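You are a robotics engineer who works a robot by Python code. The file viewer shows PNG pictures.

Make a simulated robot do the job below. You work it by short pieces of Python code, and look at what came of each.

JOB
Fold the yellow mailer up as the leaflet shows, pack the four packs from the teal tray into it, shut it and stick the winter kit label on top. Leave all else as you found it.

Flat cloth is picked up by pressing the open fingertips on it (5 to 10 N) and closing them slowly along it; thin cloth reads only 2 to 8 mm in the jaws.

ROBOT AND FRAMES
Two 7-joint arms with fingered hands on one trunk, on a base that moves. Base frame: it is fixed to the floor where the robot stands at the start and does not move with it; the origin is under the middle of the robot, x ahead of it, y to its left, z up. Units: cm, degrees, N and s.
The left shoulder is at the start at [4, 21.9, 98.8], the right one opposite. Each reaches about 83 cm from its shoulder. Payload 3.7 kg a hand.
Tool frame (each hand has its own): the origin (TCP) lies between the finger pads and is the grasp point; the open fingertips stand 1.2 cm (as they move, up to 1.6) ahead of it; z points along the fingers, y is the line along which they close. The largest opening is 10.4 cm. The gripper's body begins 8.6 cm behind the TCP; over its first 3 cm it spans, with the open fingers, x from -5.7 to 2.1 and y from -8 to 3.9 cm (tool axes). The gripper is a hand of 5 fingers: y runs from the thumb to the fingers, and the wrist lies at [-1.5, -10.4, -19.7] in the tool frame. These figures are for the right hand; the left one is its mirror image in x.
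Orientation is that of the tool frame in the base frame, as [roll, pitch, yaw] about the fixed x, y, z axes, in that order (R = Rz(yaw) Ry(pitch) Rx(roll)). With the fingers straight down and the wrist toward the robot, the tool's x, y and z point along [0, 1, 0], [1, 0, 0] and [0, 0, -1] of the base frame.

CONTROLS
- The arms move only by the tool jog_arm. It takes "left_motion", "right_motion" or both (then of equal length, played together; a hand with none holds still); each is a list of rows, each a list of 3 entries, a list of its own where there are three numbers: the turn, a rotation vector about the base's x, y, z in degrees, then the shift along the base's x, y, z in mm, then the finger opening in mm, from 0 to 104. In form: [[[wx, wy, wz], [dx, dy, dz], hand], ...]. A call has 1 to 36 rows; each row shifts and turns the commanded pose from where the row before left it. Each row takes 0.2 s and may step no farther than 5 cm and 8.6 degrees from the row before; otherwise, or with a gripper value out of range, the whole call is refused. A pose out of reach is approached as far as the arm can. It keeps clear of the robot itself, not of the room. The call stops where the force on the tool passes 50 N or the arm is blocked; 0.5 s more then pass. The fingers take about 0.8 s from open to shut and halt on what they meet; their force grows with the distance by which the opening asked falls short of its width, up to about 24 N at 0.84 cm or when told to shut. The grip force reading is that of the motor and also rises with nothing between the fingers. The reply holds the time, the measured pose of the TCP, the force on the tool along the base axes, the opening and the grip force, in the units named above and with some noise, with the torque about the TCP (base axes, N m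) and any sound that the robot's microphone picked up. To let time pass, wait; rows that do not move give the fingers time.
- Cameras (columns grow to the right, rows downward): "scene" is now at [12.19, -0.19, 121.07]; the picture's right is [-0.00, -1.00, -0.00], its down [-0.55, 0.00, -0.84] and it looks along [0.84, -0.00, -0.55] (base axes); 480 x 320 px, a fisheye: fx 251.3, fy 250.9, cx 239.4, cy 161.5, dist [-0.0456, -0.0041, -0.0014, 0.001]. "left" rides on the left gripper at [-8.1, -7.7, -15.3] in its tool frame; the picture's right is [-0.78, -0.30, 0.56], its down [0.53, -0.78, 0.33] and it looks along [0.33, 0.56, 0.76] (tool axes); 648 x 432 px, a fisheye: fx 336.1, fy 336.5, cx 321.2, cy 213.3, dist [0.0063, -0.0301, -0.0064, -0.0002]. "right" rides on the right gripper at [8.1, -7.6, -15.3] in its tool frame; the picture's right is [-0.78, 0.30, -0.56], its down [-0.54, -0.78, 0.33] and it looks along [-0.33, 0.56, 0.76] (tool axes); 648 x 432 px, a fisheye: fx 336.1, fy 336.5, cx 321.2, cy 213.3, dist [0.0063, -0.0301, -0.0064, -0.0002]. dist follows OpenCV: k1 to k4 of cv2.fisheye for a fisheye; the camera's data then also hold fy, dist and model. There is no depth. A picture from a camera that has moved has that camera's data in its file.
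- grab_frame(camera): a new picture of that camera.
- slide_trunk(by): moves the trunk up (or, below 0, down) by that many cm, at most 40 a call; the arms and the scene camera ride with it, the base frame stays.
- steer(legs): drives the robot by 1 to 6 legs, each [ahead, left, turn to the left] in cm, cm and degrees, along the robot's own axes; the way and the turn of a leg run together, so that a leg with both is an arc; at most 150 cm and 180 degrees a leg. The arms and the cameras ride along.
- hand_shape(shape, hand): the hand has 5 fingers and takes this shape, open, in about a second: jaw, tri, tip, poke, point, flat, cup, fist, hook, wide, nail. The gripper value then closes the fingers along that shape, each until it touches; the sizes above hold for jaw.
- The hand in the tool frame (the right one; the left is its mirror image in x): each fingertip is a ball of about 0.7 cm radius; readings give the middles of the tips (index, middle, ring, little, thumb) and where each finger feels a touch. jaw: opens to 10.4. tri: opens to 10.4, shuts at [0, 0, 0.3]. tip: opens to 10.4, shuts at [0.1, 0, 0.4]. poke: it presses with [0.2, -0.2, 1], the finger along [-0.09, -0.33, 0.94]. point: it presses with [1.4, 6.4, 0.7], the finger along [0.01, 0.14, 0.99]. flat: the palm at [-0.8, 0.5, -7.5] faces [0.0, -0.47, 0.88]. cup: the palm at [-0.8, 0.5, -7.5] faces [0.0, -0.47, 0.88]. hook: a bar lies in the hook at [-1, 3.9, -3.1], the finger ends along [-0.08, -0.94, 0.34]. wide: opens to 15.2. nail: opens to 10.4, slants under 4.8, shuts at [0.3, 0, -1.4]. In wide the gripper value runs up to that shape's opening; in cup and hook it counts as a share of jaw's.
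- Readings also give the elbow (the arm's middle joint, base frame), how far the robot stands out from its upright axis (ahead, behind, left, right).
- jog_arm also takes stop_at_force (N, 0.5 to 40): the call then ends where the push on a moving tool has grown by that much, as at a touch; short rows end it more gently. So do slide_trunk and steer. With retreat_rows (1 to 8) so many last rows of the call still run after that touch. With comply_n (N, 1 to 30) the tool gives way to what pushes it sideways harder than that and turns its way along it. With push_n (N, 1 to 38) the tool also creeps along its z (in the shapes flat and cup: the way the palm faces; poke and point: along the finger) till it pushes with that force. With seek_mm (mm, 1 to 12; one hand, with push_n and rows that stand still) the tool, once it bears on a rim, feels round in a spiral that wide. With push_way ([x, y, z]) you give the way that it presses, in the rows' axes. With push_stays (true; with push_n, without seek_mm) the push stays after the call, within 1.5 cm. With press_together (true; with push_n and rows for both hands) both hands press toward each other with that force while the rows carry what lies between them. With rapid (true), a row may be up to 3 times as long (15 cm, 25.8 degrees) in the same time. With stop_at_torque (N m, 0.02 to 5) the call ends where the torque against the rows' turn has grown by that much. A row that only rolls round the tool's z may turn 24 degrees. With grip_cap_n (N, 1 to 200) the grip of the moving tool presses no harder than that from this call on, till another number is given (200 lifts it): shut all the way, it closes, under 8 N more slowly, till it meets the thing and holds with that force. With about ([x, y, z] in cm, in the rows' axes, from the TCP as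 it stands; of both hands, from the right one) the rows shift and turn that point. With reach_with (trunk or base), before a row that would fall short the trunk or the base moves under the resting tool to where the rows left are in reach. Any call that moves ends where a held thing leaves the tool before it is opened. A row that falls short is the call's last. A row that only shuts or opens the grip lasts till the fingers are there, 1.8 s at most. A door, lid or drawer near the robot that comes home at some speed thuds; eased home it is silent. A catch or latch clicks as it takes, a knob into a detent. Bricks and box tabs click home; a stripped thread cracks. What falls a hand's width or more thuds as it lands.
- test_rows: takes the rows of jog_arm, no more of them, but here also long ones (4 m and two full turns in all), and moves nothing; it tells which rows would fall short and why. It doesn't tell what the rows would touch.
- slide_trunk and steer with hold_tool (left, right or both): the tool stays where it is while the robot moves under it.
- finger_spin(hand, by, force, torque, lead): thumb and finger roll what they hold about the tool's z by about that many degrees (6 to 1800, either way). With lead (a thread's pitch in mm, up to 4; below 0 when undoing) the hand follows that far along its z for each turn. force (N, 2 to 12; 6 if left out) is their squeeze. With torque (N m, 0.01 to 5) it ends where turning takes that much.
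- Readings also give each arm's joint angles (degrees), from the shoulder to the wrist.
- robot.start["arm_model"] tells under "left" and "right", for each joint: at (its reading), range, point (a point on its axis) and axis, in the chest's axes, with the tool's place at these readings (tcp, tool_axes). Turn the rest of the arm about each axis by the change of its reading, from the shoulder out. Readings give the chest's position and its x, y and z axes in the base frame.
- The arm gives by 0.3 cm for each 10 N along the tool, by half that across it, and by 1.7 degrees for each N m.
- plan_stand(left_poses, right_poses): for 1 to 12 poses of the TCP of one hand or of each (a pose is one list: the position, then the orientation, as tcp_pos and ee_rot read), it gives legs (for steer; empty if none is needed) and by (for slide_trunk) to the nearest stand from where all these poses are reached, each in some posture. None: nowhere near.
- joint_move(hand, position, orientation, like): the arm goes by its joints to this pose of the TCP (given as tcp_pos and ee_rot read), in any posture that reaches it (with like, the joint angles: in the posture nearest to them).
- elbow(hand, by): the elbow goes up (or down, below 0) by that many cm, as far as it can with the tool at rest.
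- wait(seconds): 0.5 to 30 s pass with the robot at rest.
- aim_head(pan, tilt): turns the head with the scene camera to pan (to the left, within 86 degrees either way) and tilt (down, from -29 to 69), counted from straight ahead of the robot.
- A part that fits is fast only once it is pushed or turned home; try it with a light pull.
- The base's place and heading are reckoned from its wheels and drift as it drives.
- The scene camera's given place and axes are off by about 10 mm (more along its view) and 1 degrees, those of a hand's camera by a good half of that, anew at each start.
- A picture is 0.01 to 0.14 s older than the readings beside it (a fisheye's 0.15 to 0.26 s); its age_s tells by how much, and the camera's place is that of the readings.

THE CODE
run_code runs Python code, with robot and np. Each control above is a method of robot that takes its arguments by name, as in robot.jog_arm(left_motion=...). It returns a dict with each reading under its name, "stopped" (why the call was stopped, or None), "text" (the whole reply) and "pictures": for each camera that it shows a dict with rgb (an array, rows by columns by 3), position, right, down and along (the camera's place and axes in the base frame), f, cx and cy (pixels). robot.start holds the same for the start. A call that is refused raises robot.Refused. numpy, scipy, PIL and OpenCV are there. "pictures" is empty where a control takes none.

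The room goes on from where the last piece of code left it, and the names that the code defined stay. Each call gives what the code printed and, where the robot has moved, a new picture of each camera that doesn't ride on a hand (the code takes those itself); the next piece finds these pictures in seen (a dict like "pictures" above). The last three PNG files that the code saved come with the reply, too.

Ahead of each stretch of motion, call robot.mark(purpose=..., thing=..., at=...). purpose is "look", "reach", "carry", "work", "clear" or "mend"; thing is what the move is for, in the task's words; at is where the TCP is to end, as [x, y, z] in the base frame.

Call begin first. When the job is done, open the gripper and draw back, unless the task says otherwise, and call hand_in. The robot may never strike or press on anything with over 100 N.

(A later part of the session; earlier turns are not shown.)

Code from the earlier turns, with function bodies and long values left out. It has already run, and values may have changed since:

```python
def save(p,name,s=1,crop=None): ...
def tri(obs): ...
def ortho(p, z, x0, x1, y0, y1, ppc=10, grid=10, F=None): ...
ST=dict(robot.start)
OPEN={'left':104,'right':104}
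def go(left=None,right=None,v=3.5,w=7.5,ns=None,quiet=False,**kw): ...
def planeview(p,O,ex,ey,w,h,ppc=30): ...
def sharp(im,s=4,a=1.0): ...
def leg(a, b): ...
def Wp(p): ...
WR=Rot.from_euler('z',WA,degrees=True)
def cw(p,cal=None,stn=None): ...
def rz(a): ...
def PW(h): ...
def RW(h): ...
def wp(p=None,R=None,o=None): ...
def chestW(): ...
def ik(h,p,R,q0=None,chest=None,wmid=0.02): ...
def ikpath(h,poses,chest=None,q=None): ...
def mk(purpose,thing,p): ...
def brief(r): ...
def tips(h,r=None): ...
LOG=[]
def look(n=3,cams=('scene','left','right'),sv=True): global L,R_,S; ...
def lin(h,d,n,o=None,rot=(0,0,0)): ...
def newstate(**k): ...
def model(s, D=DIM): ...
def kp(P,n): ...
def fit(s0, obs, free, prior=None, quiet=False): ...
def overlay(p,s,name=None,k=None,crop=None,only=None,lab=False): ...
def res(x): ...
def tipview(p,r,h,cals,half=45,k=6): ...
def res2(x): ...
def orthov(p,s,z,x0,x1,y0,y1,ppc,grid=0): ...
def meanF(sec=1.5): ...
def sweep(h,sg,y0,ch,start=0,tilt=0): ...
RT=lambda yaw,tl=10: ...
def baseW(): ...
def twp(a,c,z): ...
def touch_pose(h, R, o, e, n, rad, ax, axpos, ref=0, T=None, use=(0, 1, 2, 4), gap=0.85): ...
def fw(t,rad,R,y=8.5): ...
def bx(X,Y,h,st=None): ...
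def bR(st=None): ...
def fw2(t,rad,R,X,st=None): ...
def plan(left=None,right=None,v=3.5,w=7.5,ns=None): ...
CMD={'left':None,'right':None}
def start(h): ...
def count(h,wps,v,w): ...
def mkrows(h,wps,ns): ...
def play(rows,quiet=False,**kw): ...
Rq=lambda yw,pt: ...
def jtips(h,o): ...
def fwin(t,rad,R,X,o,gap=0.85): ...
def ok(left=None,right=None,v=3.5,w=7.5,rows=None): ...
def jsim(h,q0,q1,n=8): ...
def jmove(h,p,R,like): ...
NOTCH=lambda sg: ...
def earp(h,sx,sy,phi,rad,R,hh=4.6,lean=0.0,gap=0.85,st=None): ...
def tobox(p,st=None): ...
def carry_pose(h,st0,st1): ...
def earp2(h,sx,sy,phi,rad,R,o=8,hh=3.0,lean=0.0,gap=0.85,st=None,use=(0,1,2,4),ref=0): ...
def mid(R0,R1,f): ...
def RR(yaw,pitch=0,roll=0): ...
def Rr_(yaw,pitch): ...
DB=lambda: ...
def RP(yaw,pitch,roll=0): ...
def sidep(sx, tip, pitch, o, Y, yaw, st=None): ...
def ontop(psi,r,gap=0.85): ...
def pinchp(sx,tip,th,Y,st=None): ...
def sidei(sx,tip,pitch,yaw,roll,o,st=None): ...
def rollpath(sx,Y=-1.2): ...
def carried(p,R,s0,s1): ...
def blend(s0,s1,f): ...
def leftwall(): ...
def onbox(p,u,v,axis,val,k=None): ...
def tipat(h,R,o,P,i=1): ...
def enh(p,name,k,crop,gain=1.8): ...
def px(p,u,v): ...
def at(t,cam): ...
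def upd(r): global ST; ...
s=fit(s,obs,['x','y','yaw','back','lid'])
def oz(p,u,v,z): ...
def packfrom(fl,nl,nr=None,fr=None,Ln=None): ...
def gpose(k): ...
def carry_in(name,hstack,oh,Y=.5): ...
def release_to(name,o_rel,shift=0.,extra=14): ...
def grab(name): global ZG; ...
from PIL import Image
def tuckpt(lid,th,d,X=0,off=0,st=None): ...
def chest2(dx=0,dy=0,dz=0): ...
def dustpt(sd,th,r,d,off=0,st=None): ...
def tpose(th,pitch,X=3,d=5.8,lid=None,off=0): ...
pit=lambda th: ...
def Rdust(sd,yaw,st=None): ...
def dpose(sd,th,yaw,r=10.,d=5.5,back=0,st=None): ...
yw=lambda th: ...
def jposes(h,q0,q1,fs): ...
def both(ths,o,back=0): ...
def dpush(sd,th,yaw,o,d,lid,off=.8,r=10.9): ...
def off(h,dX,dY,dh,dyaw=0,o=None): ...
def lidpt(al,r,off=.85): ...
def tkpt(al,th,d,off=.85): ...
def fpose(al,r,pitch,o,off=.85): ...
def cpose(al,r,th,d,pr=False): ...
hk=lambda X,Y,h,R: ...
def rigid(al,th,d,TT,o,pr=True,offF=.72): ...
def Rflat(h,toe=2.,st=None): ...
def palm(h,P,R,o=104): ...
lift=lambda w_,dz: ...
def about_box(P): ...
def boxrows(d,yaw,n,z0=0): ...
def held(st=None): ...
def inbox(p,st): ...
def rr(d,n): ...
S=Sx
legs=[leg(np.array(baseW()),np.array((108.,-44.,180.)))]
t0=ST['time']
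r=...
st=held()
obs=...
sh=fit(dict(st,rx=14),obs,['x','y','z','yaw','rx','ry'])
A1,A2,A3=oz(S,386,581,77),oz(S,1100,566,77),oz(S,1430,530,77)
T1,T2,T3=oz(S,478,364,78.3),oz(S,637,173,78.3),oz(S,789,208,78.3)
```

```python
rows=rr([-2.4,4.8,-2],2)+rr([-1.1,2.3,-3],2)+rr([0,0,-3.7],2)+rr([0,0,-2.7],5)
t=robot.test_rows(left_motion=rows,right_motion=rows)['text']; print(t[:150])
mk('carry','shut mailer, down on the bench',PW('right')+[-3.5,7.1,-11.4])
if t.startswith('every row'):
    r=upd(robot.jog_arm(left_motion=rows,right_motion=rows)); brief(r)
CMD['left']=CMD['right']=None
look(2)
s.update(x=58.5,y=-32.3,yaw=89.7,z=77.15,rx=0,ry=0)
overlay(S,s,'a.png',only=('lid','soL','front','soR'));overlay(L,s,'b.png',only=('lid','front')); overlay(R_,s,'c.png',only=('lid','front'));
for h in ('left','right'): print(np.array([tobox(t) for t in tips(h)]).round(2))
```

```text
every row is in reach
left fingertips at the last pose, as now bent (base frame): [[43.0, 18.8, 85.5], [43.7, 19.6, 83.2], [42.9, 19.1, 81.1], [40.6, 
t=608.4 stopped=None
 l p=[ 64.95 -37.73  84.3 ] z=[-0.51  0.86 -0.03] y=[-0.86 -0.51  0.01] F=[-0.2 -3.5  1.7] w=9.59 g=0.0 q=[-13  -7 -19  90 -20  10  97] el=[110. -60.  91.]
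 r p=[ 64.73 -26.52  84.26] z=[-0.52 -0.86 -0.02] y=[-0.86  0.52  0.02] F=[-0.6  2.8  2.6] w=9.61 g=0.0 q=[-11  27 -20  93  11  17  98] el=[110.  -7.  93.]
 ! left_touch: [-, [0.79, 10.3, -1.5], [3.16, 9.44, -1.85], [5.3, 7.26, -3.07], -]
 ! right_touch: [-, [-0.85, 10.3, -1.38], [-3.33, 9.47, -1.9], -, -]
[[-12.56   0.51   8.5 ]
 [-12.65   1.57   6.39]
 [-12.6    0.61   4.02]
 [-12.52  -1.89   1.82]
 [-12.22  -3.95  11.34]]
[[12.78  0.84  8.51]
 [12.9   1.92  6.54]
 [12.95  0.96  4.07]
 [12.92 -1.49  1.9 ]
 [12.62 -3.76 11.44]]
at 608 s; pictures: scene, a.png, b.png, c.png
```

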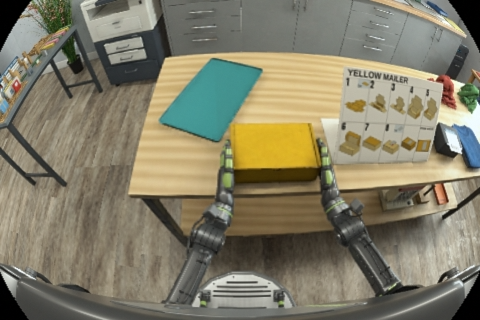

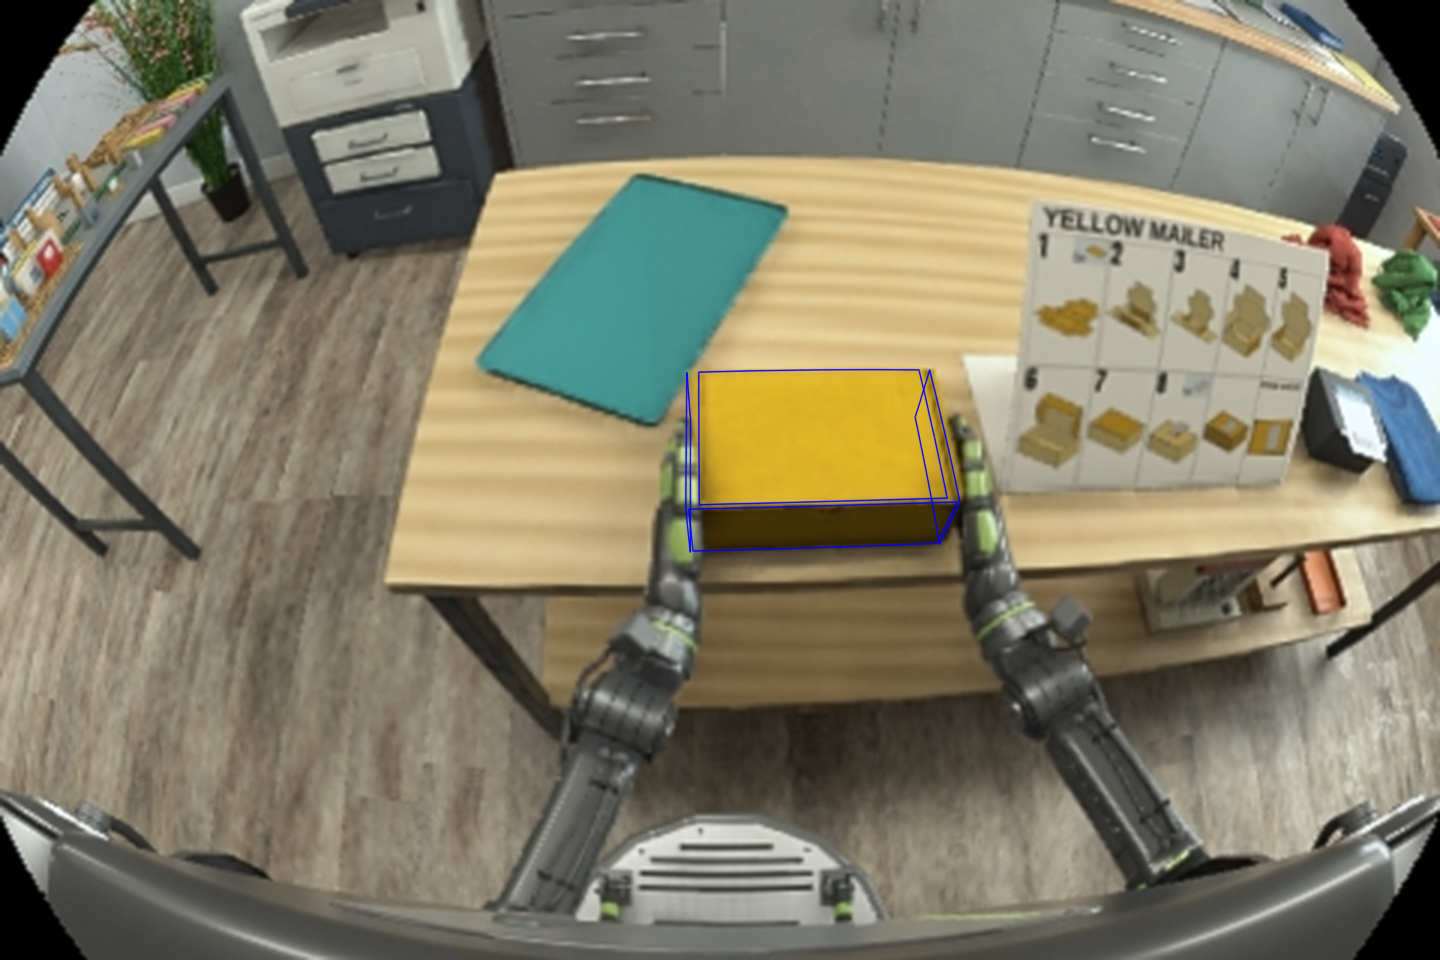

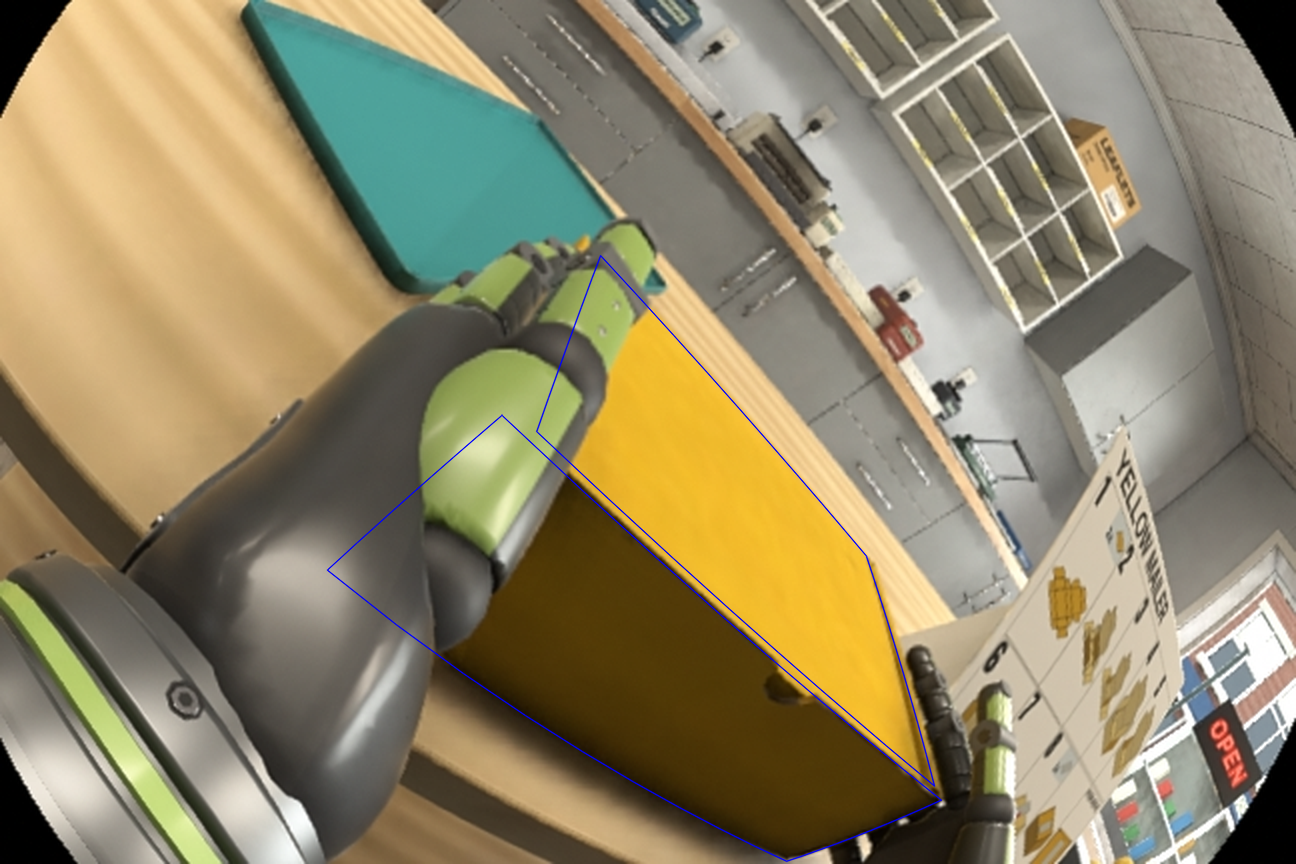

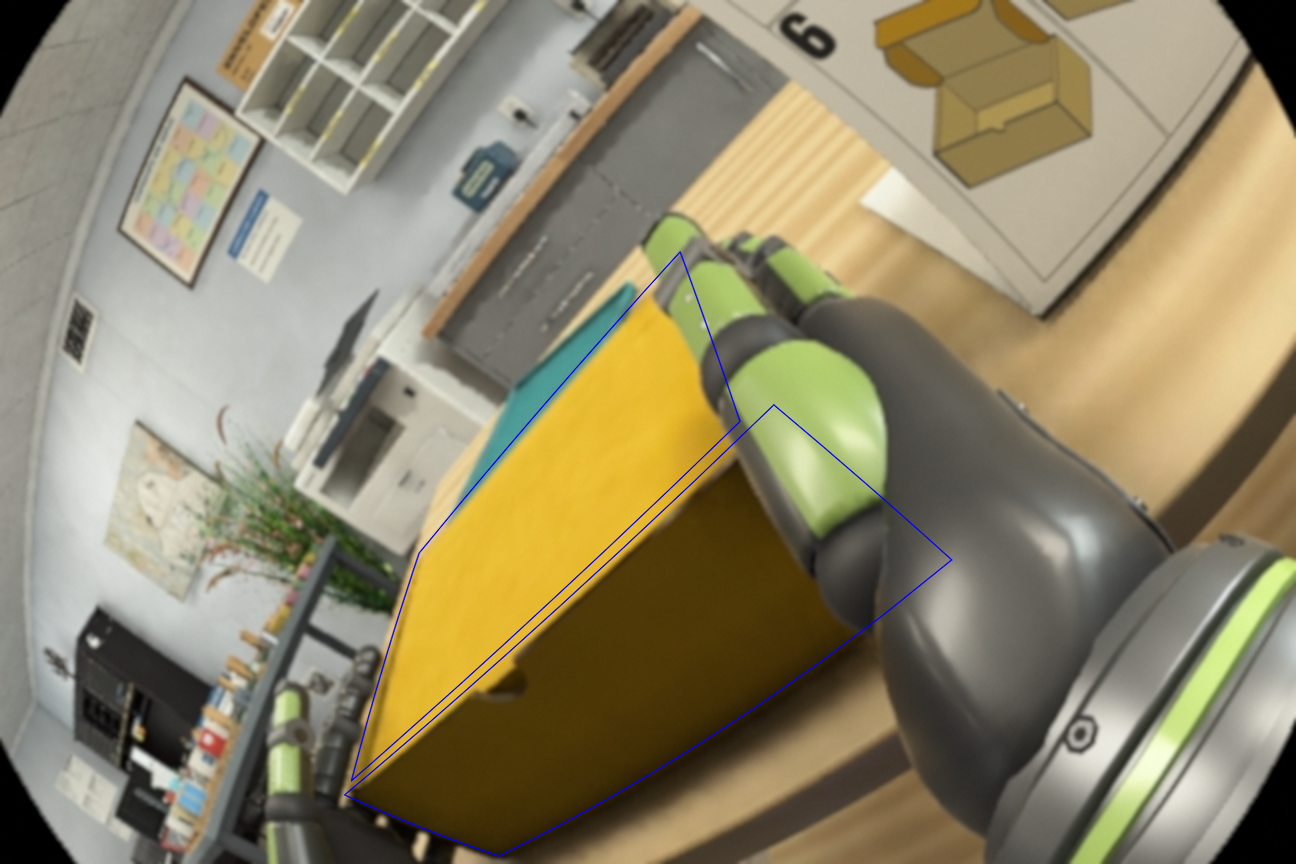

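```python
S_a=S
im_=np.array(Image.fromarray(S['rgb'][110:175,420:480]).resize((1200,1300),Image.LANCZOS)); Image.fromarray(sharp(im_,10,.8)).save('a.png')
for u,v in ((1334,383),(1367,386),(1387,462),(1351,453)): print(oz(S,u,v,86.5).round(1))
c,C=chestW(); print(c,baseW())
for bxx,byy,cz in ((112,22,121.6),(112,22,104),(116,22,104),(116,15,100)):
    ch=(np.array([bxx,byy,cz]),rz(180).as_matrix()); print('stand',bxx,byy,cz)
    ikpath('right',[([70,44,95],RP(170,30)),([68,44,87.5],RP(170,15)),([62.5,45,87],RP(170,15)),([60,45,96],RP(170,30))],ch,q=[30,20,-70,110,-60,-70,80])
    ch=(np.array([bxx,-47,cz]),rz(180).as_matrix())
    ikpath('right',[([62,-30,92],RP(180,45)),([63,-30,87],RP(180,40))],ch,q=[30,20,-70,110,-60,-70,80])
```

```text
[51.6 39.6 86.5]
[51.5 48.2 86.5]
[64.1 43.7 86.5]
[62.7 35.7 86.5]
[109.57863074 -42.58369952 121.58      ] (np.float64(109.3029752146193), np.float64(-42.55346653795338), 178.5)
stand 112 22 121.6
[70 44 95] [ -6.  46. -46. 128. -73. -67.  95.] err 0.00 elbow [109.  65.  98.] wrist [92. 42. 96.]
[68.  44.  87.5] [  -1.   37.  -53.   97. -101.  -73.  123.] err 0.00 elbow [107.  61.  95.] wrist [90. 42. 83.]
[62.5 45.  87. ] [  7.  34. -52.  89. -98. -69. 127.] err 0.00 elbow [104.  60.  95.] wrist [84. 43. 82.]
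[60 45 96] [  7.  39. -40. 116. -62. -56.  91.] err 0.00 elbow [103.  63.  97.] wrist [82. 43. 97.]
[ 62 -30  92] [ 14.  42. -50. 120. -40. -57.  80.] err 0.00 elbow [101.  -5.  98.] wrist [ 83. -29.  99.]
[ 63 -30  87] [  4.  37. -45. 111. -62. -48.  93.] err 0.00 elbow [105.  -7.  96.] wrist [ 85. -29.  92.]
stand 112 22 104
[70 44 95] [ 18.  46. -44. 144. -46. -78.  70.] err 4.46 elbow [100.  66.  83.] wrist [89. 40. 93.]
[68.  44.  87.5] [ -2.  44. -40. 132. -80. -64.  93.] err 0.00 elbow [107.  65.  81.] wrist [90. 42. 83.]
[62.5 45.  87. ] [  2.  38. -33. 123. -77. -54.  94.] err 0.00 elbow [105.  63.  79.] wrist [84. 43. 82.]
[60 45 96] [ 21.  37. -27. 136. -27. -67.  54.] err 0.00 elbow [97. 62. 81.] wrist [82. 43. 97.]
[ 62 -30  92] [ 35.  44. -42. 138.  -8. -78.  59.] err 0.00 elbow [93. -4. 85.] wrist [ 83. -29.  99.]
[ 63 -30  87] [ 16.  39. -37. 136. -27. -64.  60.] err 0.00 elbow [100.  -6.  80.] wrist [ 85. -29.  92.]
stand 116 22 104
[70 44 95] [ 18.  43. -35. 144. -36. -75.  61.] err 1.14 elbow [103.  65.  82.] wrist [91. 41. 95.]
[68.  44.  87.5] [  3.  40. -37. 126. -77. -59.  92.] err 0.00 elbow [109.  63.  79.] wrist [90. 42. 83.]
[62.5 45.  87. ] [  8.  35. -32. 117. -75. -50.  94.] err 0.00 elbow [107.  61.  78.] wrist [84. 43. 82.]
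[60 45 96] [ 27.  36. -29. 127. -26. -64.  56.] err 0.00 elbow [98. 62. 82.] wrist [82. 43. 97.]
[ 62 -30  92] [ 41.  44. -45. 130.  -6. -74.  61.] err 0.00 elbow [95. -4. 87.] wrist [ 83. -29.  99.]
[ 63 -30  87] [ 24.  40. -40. 129. -24. -63.  63.] err 0.00 elbow [101.  -6.  82.] wrist [ 85. -29.  92.]
stand 116 15 100
[70 44 95] [ 42.  77. -53. 144. -20. -73.  91.] err 1.92 elbow [105.  67.  95.] wrist [90. 42. 95.]
[68.  44.  87.5] [  9.  63. -41. 131. -64. -67. 103.] err 0.00 elbow [108.  64.  85.] wrist [90. 42. 83.]
[62.5 45.  87. ] [  9.  52. -29. 121. -64. -52. 100.] err 0.00 elbow [107.  61.  80.] wrist [84. 43. 82.]
[60 45 96] [ 33.  56. -29. 128. -13. -61.  67.] err 0.00 elbow [101.  63.  86.] wrist [82. 43. 97.]
[ 62 -30  92] [ 50.  45. -47. 131.   1. -78.  61.] err 0.00 elbow [93. -4. 86.] wrist [ 83. -29.  99.]
[ 63 -30  87] [ 31.  42. -41. 132. -17. -68.  61.] err 0.00 elbow [98. -5. 80.] wrist [ 85. -29.  92.]
at 608 s; pictures: a.png
```

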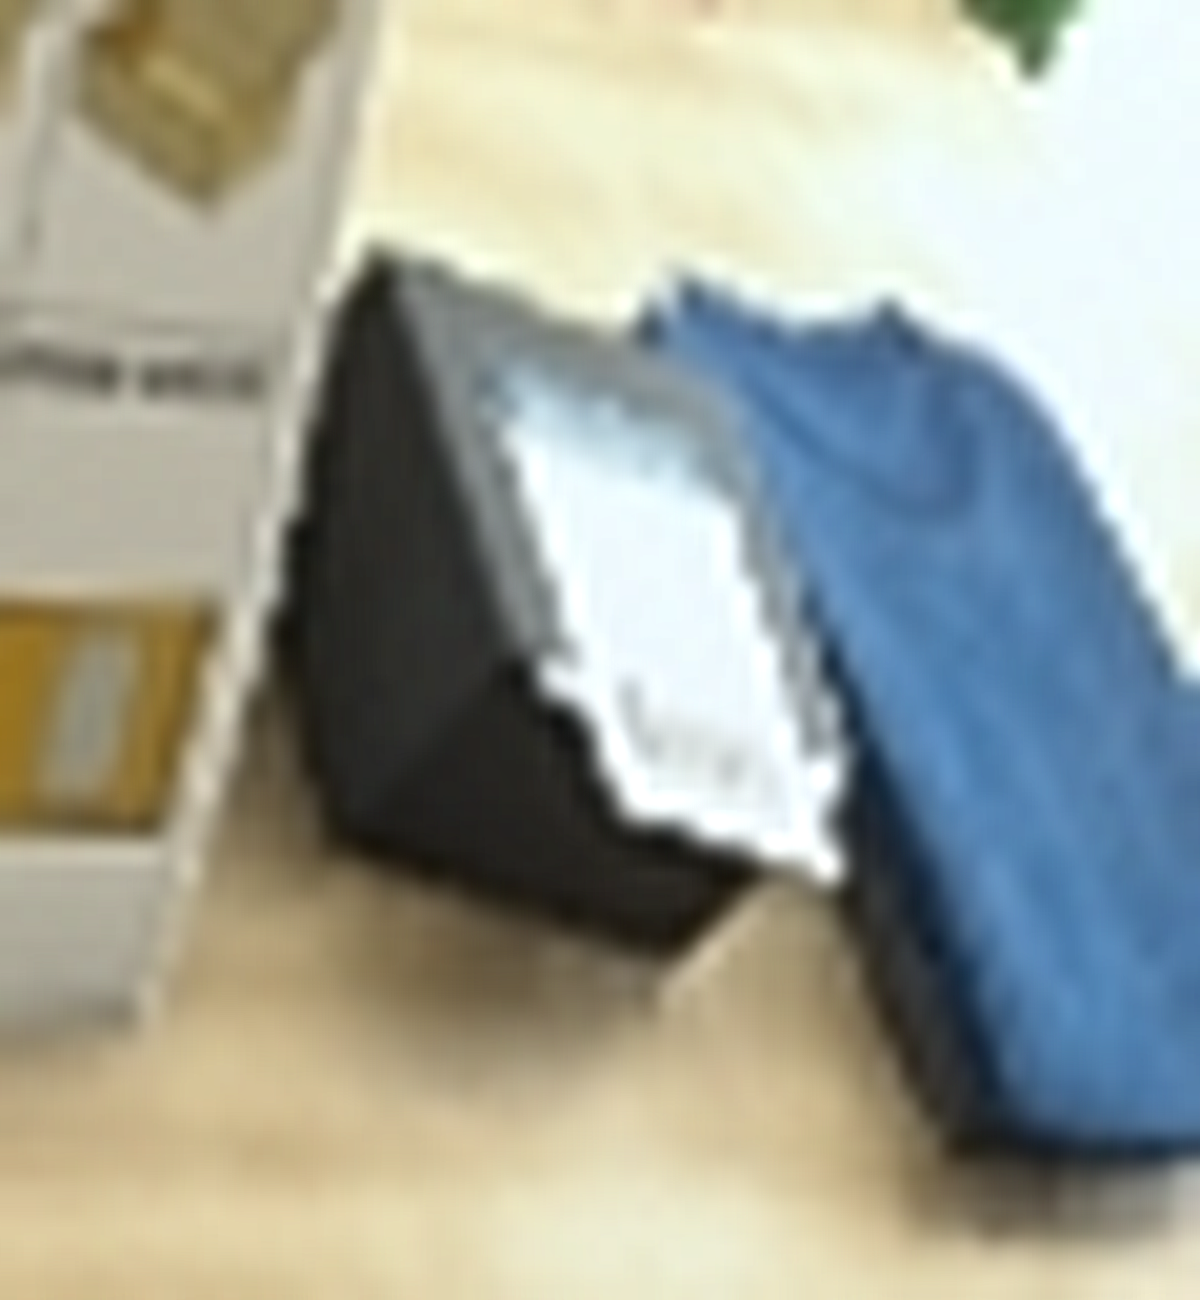

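```python
CMD['left']=CMD['right']=None
RLf=RW('left'); RRf=RW('right'); RT_=RP(166,25)
Lw=[off('left',-2.3,-.2,0,0,104),off('left',-3.5,-3,4,0,104),wp([71,-46,91],RLf,104),wp([73,-51,96],RLf,104)]
Rw=[off('right',2.2,-.2,0,0,104),off('right',2.4,-4,4.5,0,104),wp([70,-23.5,94],mid(RRf,RT_,.35),104),wp([68.5,-22,97],RT_,104)]
print(ok(left=Lw,right=Rw))
FT=np.array([[1.14,9.22,-2.03],[-1.04,10.45,-1.7],[-3.2,9.29,-1.94],[-5.33,7.16,-3.18],[4.17,5.51,-4.61]])
prev=(PW('right'),RW('right'))
for w_ in Rw:
    cur=(Wp(w_[0]),WR.inv()*w_[1])
    for f in (.5,1):
        p_=prev[0]*(1-f)+cur[0]*f; R__=mid(prev[1],cur[1],f); print(np.array([p_+R__.apply(t) for t in FT[[1,3,4]]]).round(1).tolist())
    prev=cur
```

```text
True
[[56.8, -18.5, 83.4], [60.3, -18.8, 79.1], [62.5, -18.7, 88.6]]
[[56.9, -17.4, 83.4], [60.4, -17.7, 79.1], [62.6, -17.6, 88.6]]
[[58.8, -17.3, 85.7], [62.3, -17.7, 81.4], [64.5, -17.6, 90.9]]
[[60.7, -17.2, 87.9], [64.2, -17.6, 83.6], [66.4, -17.5, 93.1]]
[[62.2, -16.2, 92.9], [65.5, -15.7, 88.5], [68.0, -18.4, 97.5]]
[[63.8, -15.8, 98.0], [67.0, -14.5, 93.6], [69.5, -19.8, 101.4]]
[[65.1, -17.1, 103.5], [68.4, -14.4, 99.8], [69.9, -23.1, 103.8]]
[[66.0, -20.3, 107.2], [69.6, -16.8, 104.8], [69.3, -26.5, 103.9]]
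at 608 s; pictures: scene
```

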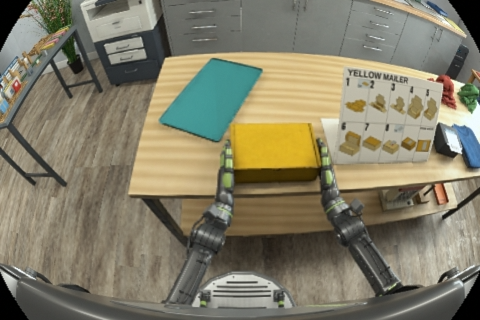

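```python
mk('clear','shut mailer',[68.5,-22,97])
r=go(left=Lw,right=Rw,ns=[2,2,2,2])
mk('reach','winter kit label on its dispenser',[63,40,86.5])
r=upd(robot.hand_shape(shape='jaw',hand='right')); CMD['left']=CMD['right']=None; OPEN['right']=104.
look(3); S_b,L_b,R_b=S,L,R_
print(ST['stands out'])
```

```text
t=613.6 stopped=None
 l p=[ 72.83 -51.1   95.78] z=[-0.51  0.86 -0.03] y=[-0.86 -0.51  0.  ] F=[ 0.3 -0.4  0.4] w=9.59 g=0.0 q=[-31  19 -14 129  -8  -5 105] el=[119. -75.  95.]
 r p=[ 68.59 -22.25  97.09] z=[-0.88  0.22 -0.43] y=[-0.41  0.11  0.9 ] F=[0.2 0.1 0.8] w=9.61 g=0.1 q=[-24  12 -21 128 -93 -36  88] el=[118. -16.  92.]
[45.4, 30.5, 38.4, 33.9]
at 614 s; pictures: scene, a.png, b.png, c.png
```

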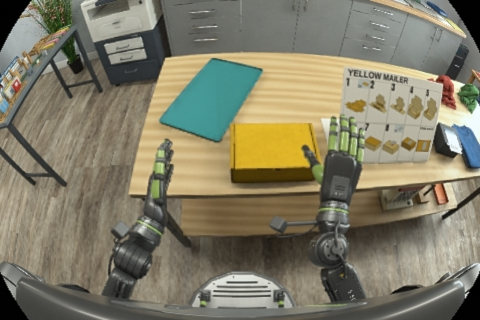

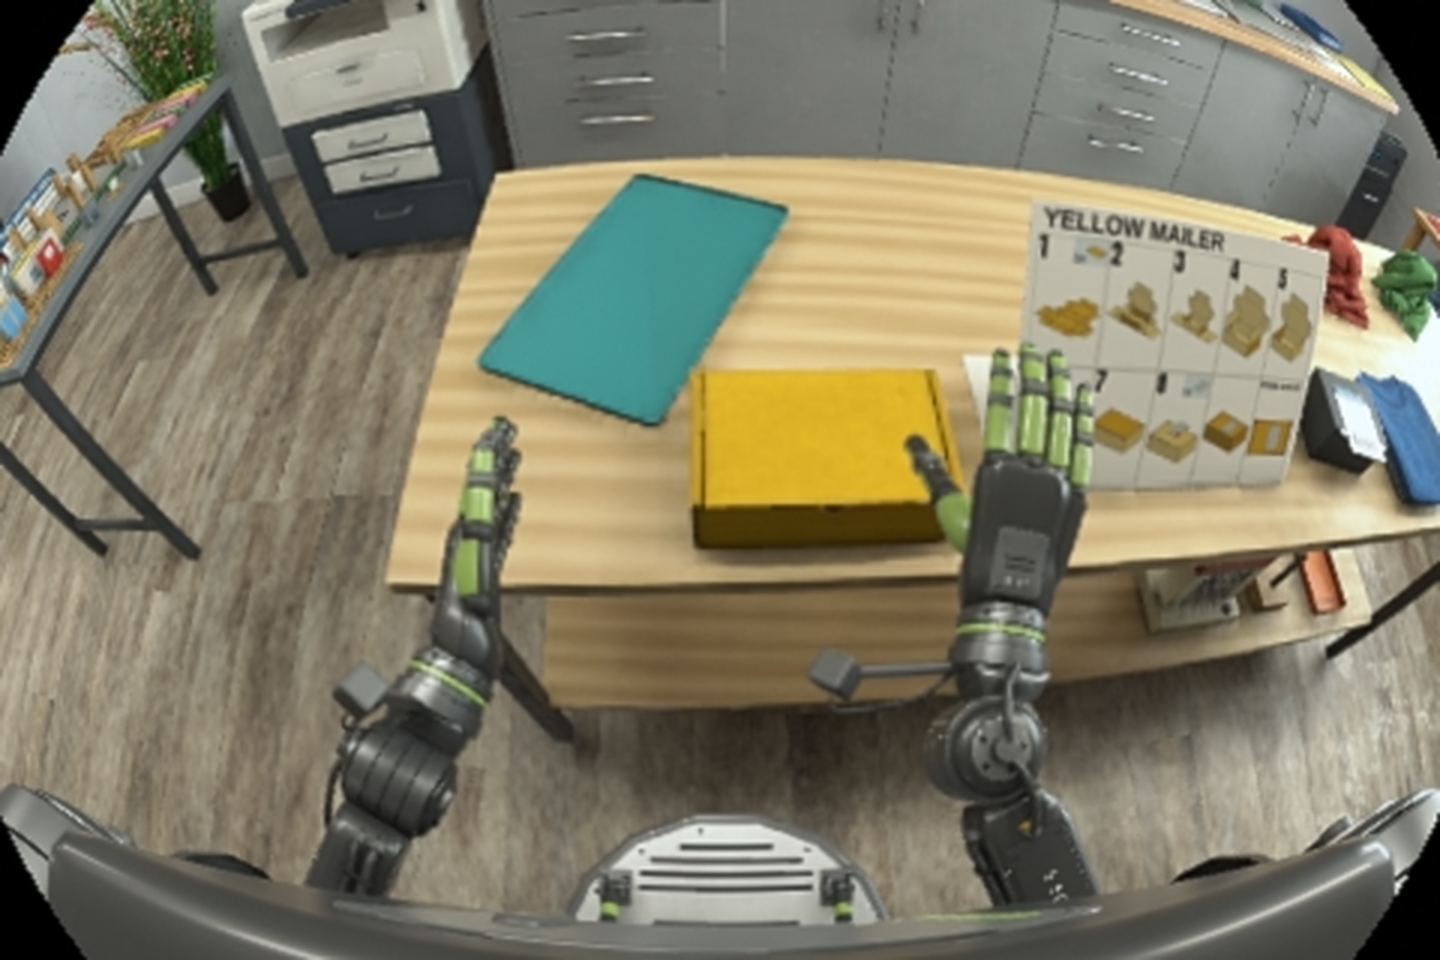

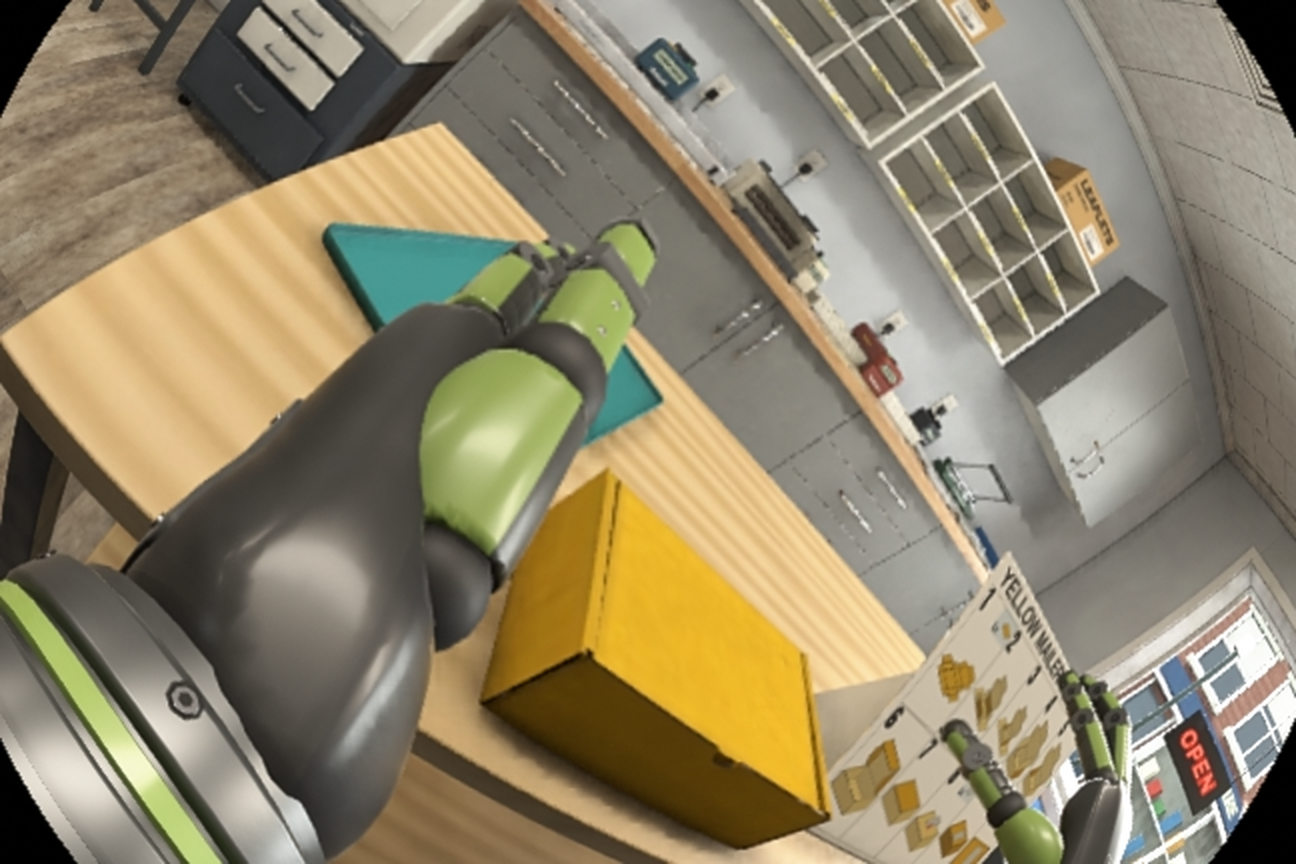

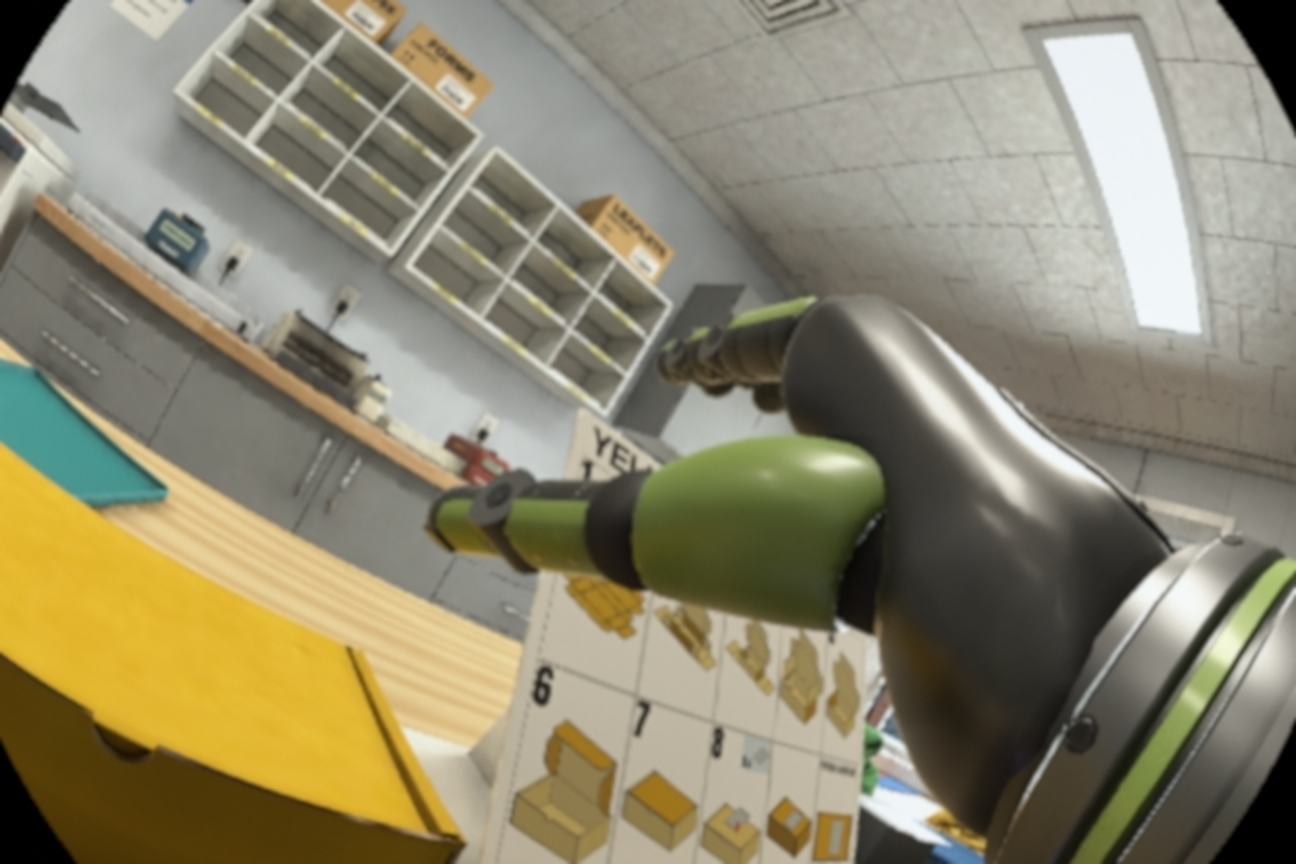

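```python
import inspect
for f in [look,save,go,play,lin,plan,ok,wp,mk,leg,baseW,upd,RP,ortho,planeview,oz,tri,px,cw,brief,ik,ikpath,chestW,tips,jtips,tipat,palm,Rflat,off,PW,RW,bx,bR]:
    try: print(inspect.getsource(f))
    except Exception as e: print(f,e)
print(s)
```

```text
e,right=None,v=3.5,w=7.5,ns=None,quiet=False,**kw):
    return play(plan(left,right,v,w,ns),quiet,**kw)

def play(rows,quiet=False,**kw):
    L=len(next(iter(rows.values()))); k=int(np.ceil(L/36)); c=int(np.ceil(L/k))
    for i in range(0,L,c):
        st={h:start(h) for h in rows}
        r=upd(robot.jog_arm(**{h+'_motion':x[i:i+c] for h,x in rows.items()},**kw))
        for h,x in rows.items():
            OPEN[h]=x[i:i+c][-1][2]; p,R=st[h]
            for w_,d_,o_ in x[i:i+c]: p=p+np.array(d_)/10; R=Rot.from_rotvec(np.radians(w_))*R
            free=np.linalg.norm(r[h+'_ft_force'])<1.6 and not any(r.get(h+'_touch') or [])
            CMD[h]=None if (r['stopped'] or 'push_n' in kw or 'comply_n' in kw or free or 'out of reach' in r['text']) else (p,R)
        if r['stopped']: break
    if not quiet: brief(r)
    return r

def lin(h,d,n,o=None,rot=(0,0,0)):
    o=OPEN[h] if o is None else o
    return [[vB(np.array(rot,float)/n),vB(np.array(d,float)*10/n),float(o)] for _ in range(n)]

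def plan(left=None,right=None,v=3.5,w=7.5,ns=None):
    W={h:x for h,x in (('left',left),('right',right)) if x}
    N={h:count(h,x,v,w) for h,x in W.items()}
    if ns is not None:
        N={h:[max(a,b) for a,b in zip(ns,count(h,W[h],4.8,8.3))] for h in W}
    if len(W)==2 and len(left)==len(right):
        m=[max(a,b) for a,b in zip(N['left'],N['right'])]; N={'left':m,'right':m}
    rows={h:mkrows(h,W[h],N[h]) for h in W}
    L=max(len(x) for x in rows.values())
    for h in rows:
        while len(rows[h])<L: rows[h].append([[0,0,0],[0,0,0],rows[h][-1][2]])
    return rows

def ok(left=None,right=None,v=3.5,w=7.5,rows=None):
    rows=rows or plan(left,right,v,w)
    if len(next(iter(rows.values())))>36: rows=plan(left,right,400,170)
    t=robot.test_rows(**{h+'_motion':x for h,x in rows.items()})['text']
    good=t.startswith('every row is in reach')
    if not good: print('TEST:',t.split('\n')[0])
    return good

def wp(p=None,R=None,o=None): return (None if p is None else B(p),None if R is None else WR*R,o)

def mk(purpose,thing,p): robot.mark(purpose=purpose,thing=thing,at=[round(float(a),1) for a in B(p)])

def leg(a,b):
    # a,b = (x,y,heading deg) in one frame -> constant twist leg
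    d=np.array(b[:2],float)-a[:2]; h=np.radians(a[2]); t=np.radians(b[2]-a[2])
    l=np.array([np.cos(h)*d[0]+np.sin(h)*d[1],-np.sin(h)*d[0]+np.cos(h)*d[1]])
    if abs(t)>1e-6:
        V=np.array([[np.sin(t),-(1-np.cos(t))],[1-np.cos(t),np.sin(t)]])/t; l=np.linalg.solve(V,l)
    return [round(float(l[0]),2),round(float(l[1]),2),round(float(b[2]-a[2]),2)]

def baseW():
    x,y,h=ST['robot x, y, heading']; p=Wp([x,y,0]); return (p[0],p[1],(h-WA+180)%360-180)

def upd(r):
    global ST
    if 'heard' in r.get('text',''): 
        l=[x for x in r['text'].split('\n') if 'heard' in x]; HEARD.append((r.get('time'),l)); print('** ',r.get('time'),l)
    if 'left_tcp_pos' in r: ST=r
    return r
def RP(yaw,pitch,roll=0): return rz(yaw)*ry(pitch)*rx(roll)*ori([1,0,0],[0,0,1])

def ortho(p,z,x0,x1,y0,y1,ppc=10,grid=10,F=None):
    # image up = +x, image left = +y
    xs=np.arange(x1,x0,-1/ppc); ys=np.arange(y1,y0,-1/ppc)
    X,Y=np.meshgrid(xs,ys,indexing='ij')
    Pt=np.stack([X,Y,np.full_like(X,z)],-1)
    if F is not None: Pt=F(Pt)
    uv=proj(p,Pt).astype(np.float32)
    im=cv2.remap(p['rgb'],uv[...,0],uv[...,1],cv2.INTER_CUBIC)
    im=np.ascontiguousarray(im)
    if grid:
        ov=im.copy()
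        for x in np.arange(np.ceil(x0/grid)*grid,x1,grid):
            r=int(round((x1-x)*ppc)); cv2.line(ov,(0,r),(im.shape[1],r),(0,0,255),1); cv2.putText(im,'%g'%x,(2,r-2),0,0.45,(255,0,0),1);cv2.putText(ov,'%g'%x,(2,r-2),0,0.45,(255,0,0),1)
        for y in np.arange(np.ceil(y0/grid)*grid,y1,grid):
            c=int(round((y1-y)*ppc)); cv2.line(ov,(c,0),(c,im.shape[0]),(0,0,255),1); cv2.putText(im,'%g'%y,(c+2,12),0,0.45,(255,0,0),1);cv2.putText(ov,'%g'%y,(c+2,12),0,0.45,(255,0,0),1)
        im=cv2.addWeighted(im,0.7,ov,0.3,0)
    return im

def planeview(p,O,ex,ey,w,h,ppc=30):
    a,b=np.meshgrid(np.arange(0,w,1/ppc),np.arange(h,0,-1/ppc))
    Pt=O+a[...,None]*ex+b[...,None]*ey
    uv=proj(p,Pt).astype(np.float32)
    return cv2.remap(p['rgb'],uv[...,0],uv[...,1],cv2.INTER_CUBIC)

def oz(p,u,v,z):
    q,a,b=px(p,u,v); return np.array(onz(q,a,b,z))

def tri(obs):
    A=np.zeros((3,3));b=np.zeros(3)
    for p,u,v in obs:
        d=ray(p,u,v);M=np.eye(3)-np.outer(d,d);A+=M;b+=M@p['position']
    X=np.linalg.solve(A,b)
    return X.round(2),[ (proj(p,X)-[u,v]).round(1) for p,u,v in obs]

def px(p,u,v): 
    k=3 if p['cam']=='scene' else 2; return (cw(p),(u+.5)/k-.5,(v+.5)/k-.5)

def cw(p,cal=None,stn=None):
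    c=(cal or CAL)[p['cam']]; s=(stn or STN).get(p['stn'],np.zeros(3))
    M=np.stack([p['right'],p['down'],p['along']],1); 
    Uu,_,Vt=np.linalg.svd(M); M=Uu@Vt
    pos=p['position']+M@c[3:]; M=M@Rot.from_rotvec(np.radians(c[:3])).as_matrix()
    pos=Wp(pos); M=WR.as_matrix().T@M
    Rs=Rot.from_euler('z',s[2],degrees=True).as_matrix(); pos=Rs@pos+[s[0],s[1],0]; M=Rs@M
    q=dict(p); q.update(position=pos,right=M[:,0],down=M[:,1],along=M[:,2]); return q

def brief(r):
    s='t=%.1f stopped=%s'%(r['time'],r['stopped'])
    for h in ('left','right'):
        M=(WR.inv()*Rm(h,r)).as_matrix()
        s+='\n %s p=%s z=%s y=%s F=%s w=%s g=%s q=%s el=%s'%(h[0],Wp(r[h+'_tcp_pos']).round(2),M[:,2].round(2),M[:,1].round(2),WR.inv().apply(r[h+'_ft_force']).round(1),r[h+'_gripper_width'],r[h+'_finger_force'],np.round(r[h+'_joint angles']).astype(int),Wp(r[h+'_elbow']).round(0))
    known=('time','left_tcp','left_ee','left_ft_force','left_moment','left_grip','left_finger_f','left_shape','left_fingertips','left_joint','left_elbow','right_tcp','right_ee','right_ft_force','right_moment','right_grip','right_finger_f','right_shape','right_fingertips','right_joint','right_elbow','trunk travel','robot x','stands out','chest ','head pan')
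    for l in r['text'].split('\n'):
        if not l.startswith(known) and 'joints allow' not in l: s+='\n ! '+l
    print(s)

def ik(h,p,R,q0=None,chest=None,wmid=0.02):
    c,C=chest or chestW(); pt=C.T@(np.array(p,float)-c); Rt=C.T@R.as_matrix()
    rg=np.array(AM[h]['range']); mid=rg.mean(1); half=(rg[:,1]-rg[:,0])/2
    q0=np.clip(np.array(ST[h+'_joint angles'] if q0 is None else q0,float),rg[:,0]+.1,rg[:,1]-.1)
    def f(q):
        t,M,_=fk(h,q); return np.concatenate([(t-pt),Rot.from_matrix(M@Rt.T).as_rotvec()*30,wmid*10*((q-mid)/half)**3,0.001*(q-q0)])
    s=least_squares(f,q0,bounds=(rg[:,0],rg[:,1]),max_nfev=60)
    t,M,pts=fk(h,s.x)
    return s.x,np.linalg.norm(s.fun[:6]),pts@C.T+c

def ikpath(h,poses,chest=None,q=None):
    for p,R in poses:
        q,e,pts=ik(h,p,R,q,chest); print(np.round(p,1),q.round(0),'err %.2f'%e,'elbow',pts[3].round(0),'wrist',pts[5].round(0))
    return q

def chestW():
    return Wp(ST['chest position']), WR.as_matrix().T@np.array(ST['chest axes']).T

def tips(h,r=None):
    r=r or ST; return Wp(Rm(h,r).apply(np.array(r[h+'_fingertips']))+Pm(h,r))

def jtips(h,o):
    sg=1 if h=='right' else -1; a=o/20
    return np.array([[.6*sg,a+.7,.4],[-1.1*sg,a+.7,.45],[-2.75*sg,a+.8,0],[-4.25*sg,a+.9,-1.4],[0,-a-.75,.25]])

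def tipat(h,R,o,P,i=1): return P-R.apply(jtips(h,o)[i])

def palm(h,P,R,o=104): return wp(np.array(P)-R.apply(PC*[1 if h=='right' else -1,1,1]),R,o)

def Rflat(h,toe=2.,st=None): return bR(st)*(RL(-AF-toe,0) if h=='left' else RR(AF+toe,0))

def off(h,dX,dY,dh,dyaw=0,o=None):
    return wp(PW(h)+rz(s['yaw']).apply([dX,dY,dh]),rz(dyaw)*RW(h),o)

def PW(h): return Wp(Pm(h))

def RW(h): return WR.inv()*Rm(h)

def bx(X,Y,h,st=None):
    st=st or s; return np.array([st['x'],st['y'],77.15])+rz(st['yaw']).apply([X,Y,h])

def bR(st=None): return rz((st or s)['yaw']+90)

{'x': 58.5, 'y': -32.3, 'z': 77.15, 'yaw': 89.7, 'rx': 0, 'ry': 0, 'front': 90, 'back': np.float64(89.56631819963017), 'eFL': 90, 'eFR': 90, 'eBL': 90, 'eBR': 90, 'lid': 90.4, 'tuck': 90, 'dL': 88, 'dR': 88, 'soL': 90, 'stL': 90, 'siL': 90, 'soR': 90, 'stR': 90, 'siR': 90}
at 614 s; pictures: none, as the robot has not moved
```

```python
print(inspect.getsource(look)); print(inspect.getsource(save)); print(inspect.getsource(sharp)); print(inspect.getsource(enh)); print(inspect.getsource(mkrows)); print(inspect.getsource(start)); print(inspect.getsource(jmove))
look('lab0')
print(list(LOG.keys())[:12] if isinstance(LOG,dict) else len(LOG))
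print(ST['text'])
```

```text
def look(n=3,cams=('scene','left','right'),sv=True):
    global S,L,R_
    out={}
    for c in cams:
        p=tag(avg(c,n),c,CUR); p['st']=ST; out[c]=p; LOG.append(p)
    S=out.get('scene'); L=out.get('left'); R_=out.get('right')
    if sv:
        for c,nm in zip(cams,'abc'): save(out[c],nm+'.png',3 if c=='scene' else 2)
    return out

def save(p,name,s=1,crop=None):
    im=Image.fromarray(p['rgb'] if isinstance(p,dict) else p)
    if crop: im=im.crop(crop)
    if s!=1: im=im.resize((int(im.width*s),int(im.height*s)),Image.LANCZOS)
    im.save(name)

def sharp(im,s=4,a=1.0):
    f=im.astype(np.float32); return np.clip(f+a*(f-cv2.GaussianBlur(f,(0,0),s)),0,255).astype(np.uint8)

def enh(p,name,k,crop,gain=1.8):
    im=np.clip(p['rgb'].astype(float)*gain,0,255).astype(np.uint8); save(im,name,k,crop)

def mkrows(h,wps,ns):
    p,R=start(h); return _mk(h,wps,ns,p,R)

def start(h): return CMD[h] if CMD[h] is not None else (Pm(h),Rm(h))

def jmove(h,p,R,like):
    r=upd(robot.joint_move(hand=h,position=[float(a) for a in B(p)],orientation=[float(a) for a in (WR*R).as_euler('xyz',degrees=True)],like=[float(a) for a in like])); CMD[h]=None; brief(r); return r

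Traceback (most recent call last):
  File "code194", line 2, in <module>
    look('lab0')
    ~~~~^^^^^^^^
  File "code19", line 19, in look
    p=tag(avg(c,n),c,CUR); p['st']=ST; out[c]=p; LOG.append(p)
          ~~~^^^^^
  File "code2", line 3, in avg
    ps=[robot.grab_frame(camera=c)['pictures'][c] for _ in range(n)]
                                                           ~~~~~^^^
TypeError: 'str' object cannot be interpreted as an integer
at 614 s; pictures: none, as the robot has not moved
```

```python
look(3)
print(len(LOG)); print(ST['text'])
for i,p in enumerate(LOG[:30]): print(i,p['cam'],p['stn'],cw(p)['position'].round(0),cw(p)['along'].round(2))
```

```text
283
time: 614.5
left_tcp_pos: [26.75, 16.19, 95.78]
left_ee_rot: [174.2, 88.3, 146.3]
left_ft_force: [0.7, -0.6, 0.4]
left_moment: [0.02, -0.04, 0.02]
left_gripper_width: 9.59
left_finger_force: 0.1
left_shape: flat
left_fingertips: [[-1.17, 9.7, -2.58], [1.15, 10.55, -1.95], [3.25, 9.73, -2.39], [5.52, 7.56, -3.56], [-3.98, 5.72, -4.68]]
left_joint angles: [-31.1, 19.2, -14.2, 129.0, -8.3, -5.3, 105.4]
left_elbow: [-24.6, 12.1, 94.7]
right_tcp_pos: [45.6, -6.07, 97.1]
right_ee_rot: [115.3, -0.4, 107.9]
right_ft_force: [0.2, 0.4, -0.6]
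right_moment: [-0.01, 0.02, 0.0]
right_gripper_width: 9.93
right_finger_force: 0.1
right_shape: jaw
right_fingertips: [[0.54, 5.95, 0.2], [-1.08, 6.08, 0.32], [-2.77, 6.47, -0.21], [-4.5, 6.12, -2.22], [0.72, -5.27, 0.27]]
right_joint angles: [-24.4, 11.5, -20.7, 127.7, -93.3, -35.9, 87.8]
right_elbow: [7.38, -37.7, 92.44]
trunk travel left (down, up): [-45.4, 1.7]
robot x, y, heading: [0.31, -10.35, 30.4]
stands out: [45.4, 30.5, 38.4, 33.9]
chest position: [-0.03, -10.51, 121.63]
chest axes: [[0.8618, 0.5072, 0.0007], [-0.5072, 0.8618, -0.0002], [-0.0007, -0.0002, 1.0]]
head pan, tilt: [-0.1, 58.0]
0 scene 4 [-23. -23. 133.] [ 0.51  0.23 -0.83]
1 left 4 [-21.  30.  82.] [ 0.85 -0.36 -0.38]
2 right 4 [ 11. -25.  91.] [ 0.34  0.86 -0.38]
3 scene 4 [-23. -23. 133.] [ 0.51  0.23 -0.83]
4 left 4 [-15.  11.  94.] [ 0.9  -0.15 -0.4 ]
5 right 4 [ 11. -25.  89.] [ 0.35  0.86 -0.38]
6 scene 4 [-23. -23. 133.] [ 0.51  0.23 -0.83]
7 left 4 [-18.  -2.  90.] [ 0.91 -0.18 -0.36]
8 right 4 [ 11. -25.  89.] [ 0.34  0.86 -0.38]
9 scene 4 [-23. -23. 133.] [ 0.51  0.23 -0.83]
10 left 4 [ -0. -11. 101.] [ 0.72  0.3  -0.63]
11 right 4 [ 11. -25.  89.] [ 0.34  0.86 -0.38]
12 scene 4 [-23. -23. 133.] [ 0.51  0.23 -0.83]
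13 left 4 [ -9.  -8. 100.] [ 0.8   0.14 -0.58]
14 right 4 [ 11. -25.  89.] [ 0.34  0.86 -0.38]
15 scene 4 [-23. -23. 133.] [ 0.52  0.23 -0.83]
16 left 4 [  5. -12. 101.] [ 0.66  0.24 -0.71]
17 right 4 [  7. -24.  94.] [ 0.64  0.15 -0.76]
18 scene 4 [-23. -23. 133.] [ 0.52  0.23 -0.83]
19 left 4 [ -7.  -8. 103.] [ 0.72  0.16 -0.67]
20 right 4 [  6. -24.  94.] [ 0.64  0.15 -0.75]
21 scene 5 [-22.   5. 139.] [ 0.53  0.02 -0.85]
22 left 5 [ -6.  22. 110.] [ 0.72  0.16 -0.67]
23 right 5 [ 15. -10. 127.] [-0.47  0.37 -0.8 ]
24 scene 5 [-22.   5. 140.] [ 0.53  0.01 -0.85]
25 left 5 [-11.  47. 101.] [ 0.75 -0.19 -0.63]
26 right 5 [ 15.  -9. 120.] [-0.5   0.36 -0.79]
27 scene 5 [-22.   5. 140.] [ 0.53  0.01 -0.85]
28 left 5 [-11.  47. 101.] [ 0.75 -0.19 -0.63]
29 right 5 [  5.   6. 121.] [ 0.36  0.51 -0.78]
at 614 s; pictures: a.png, b.png, c.png
```

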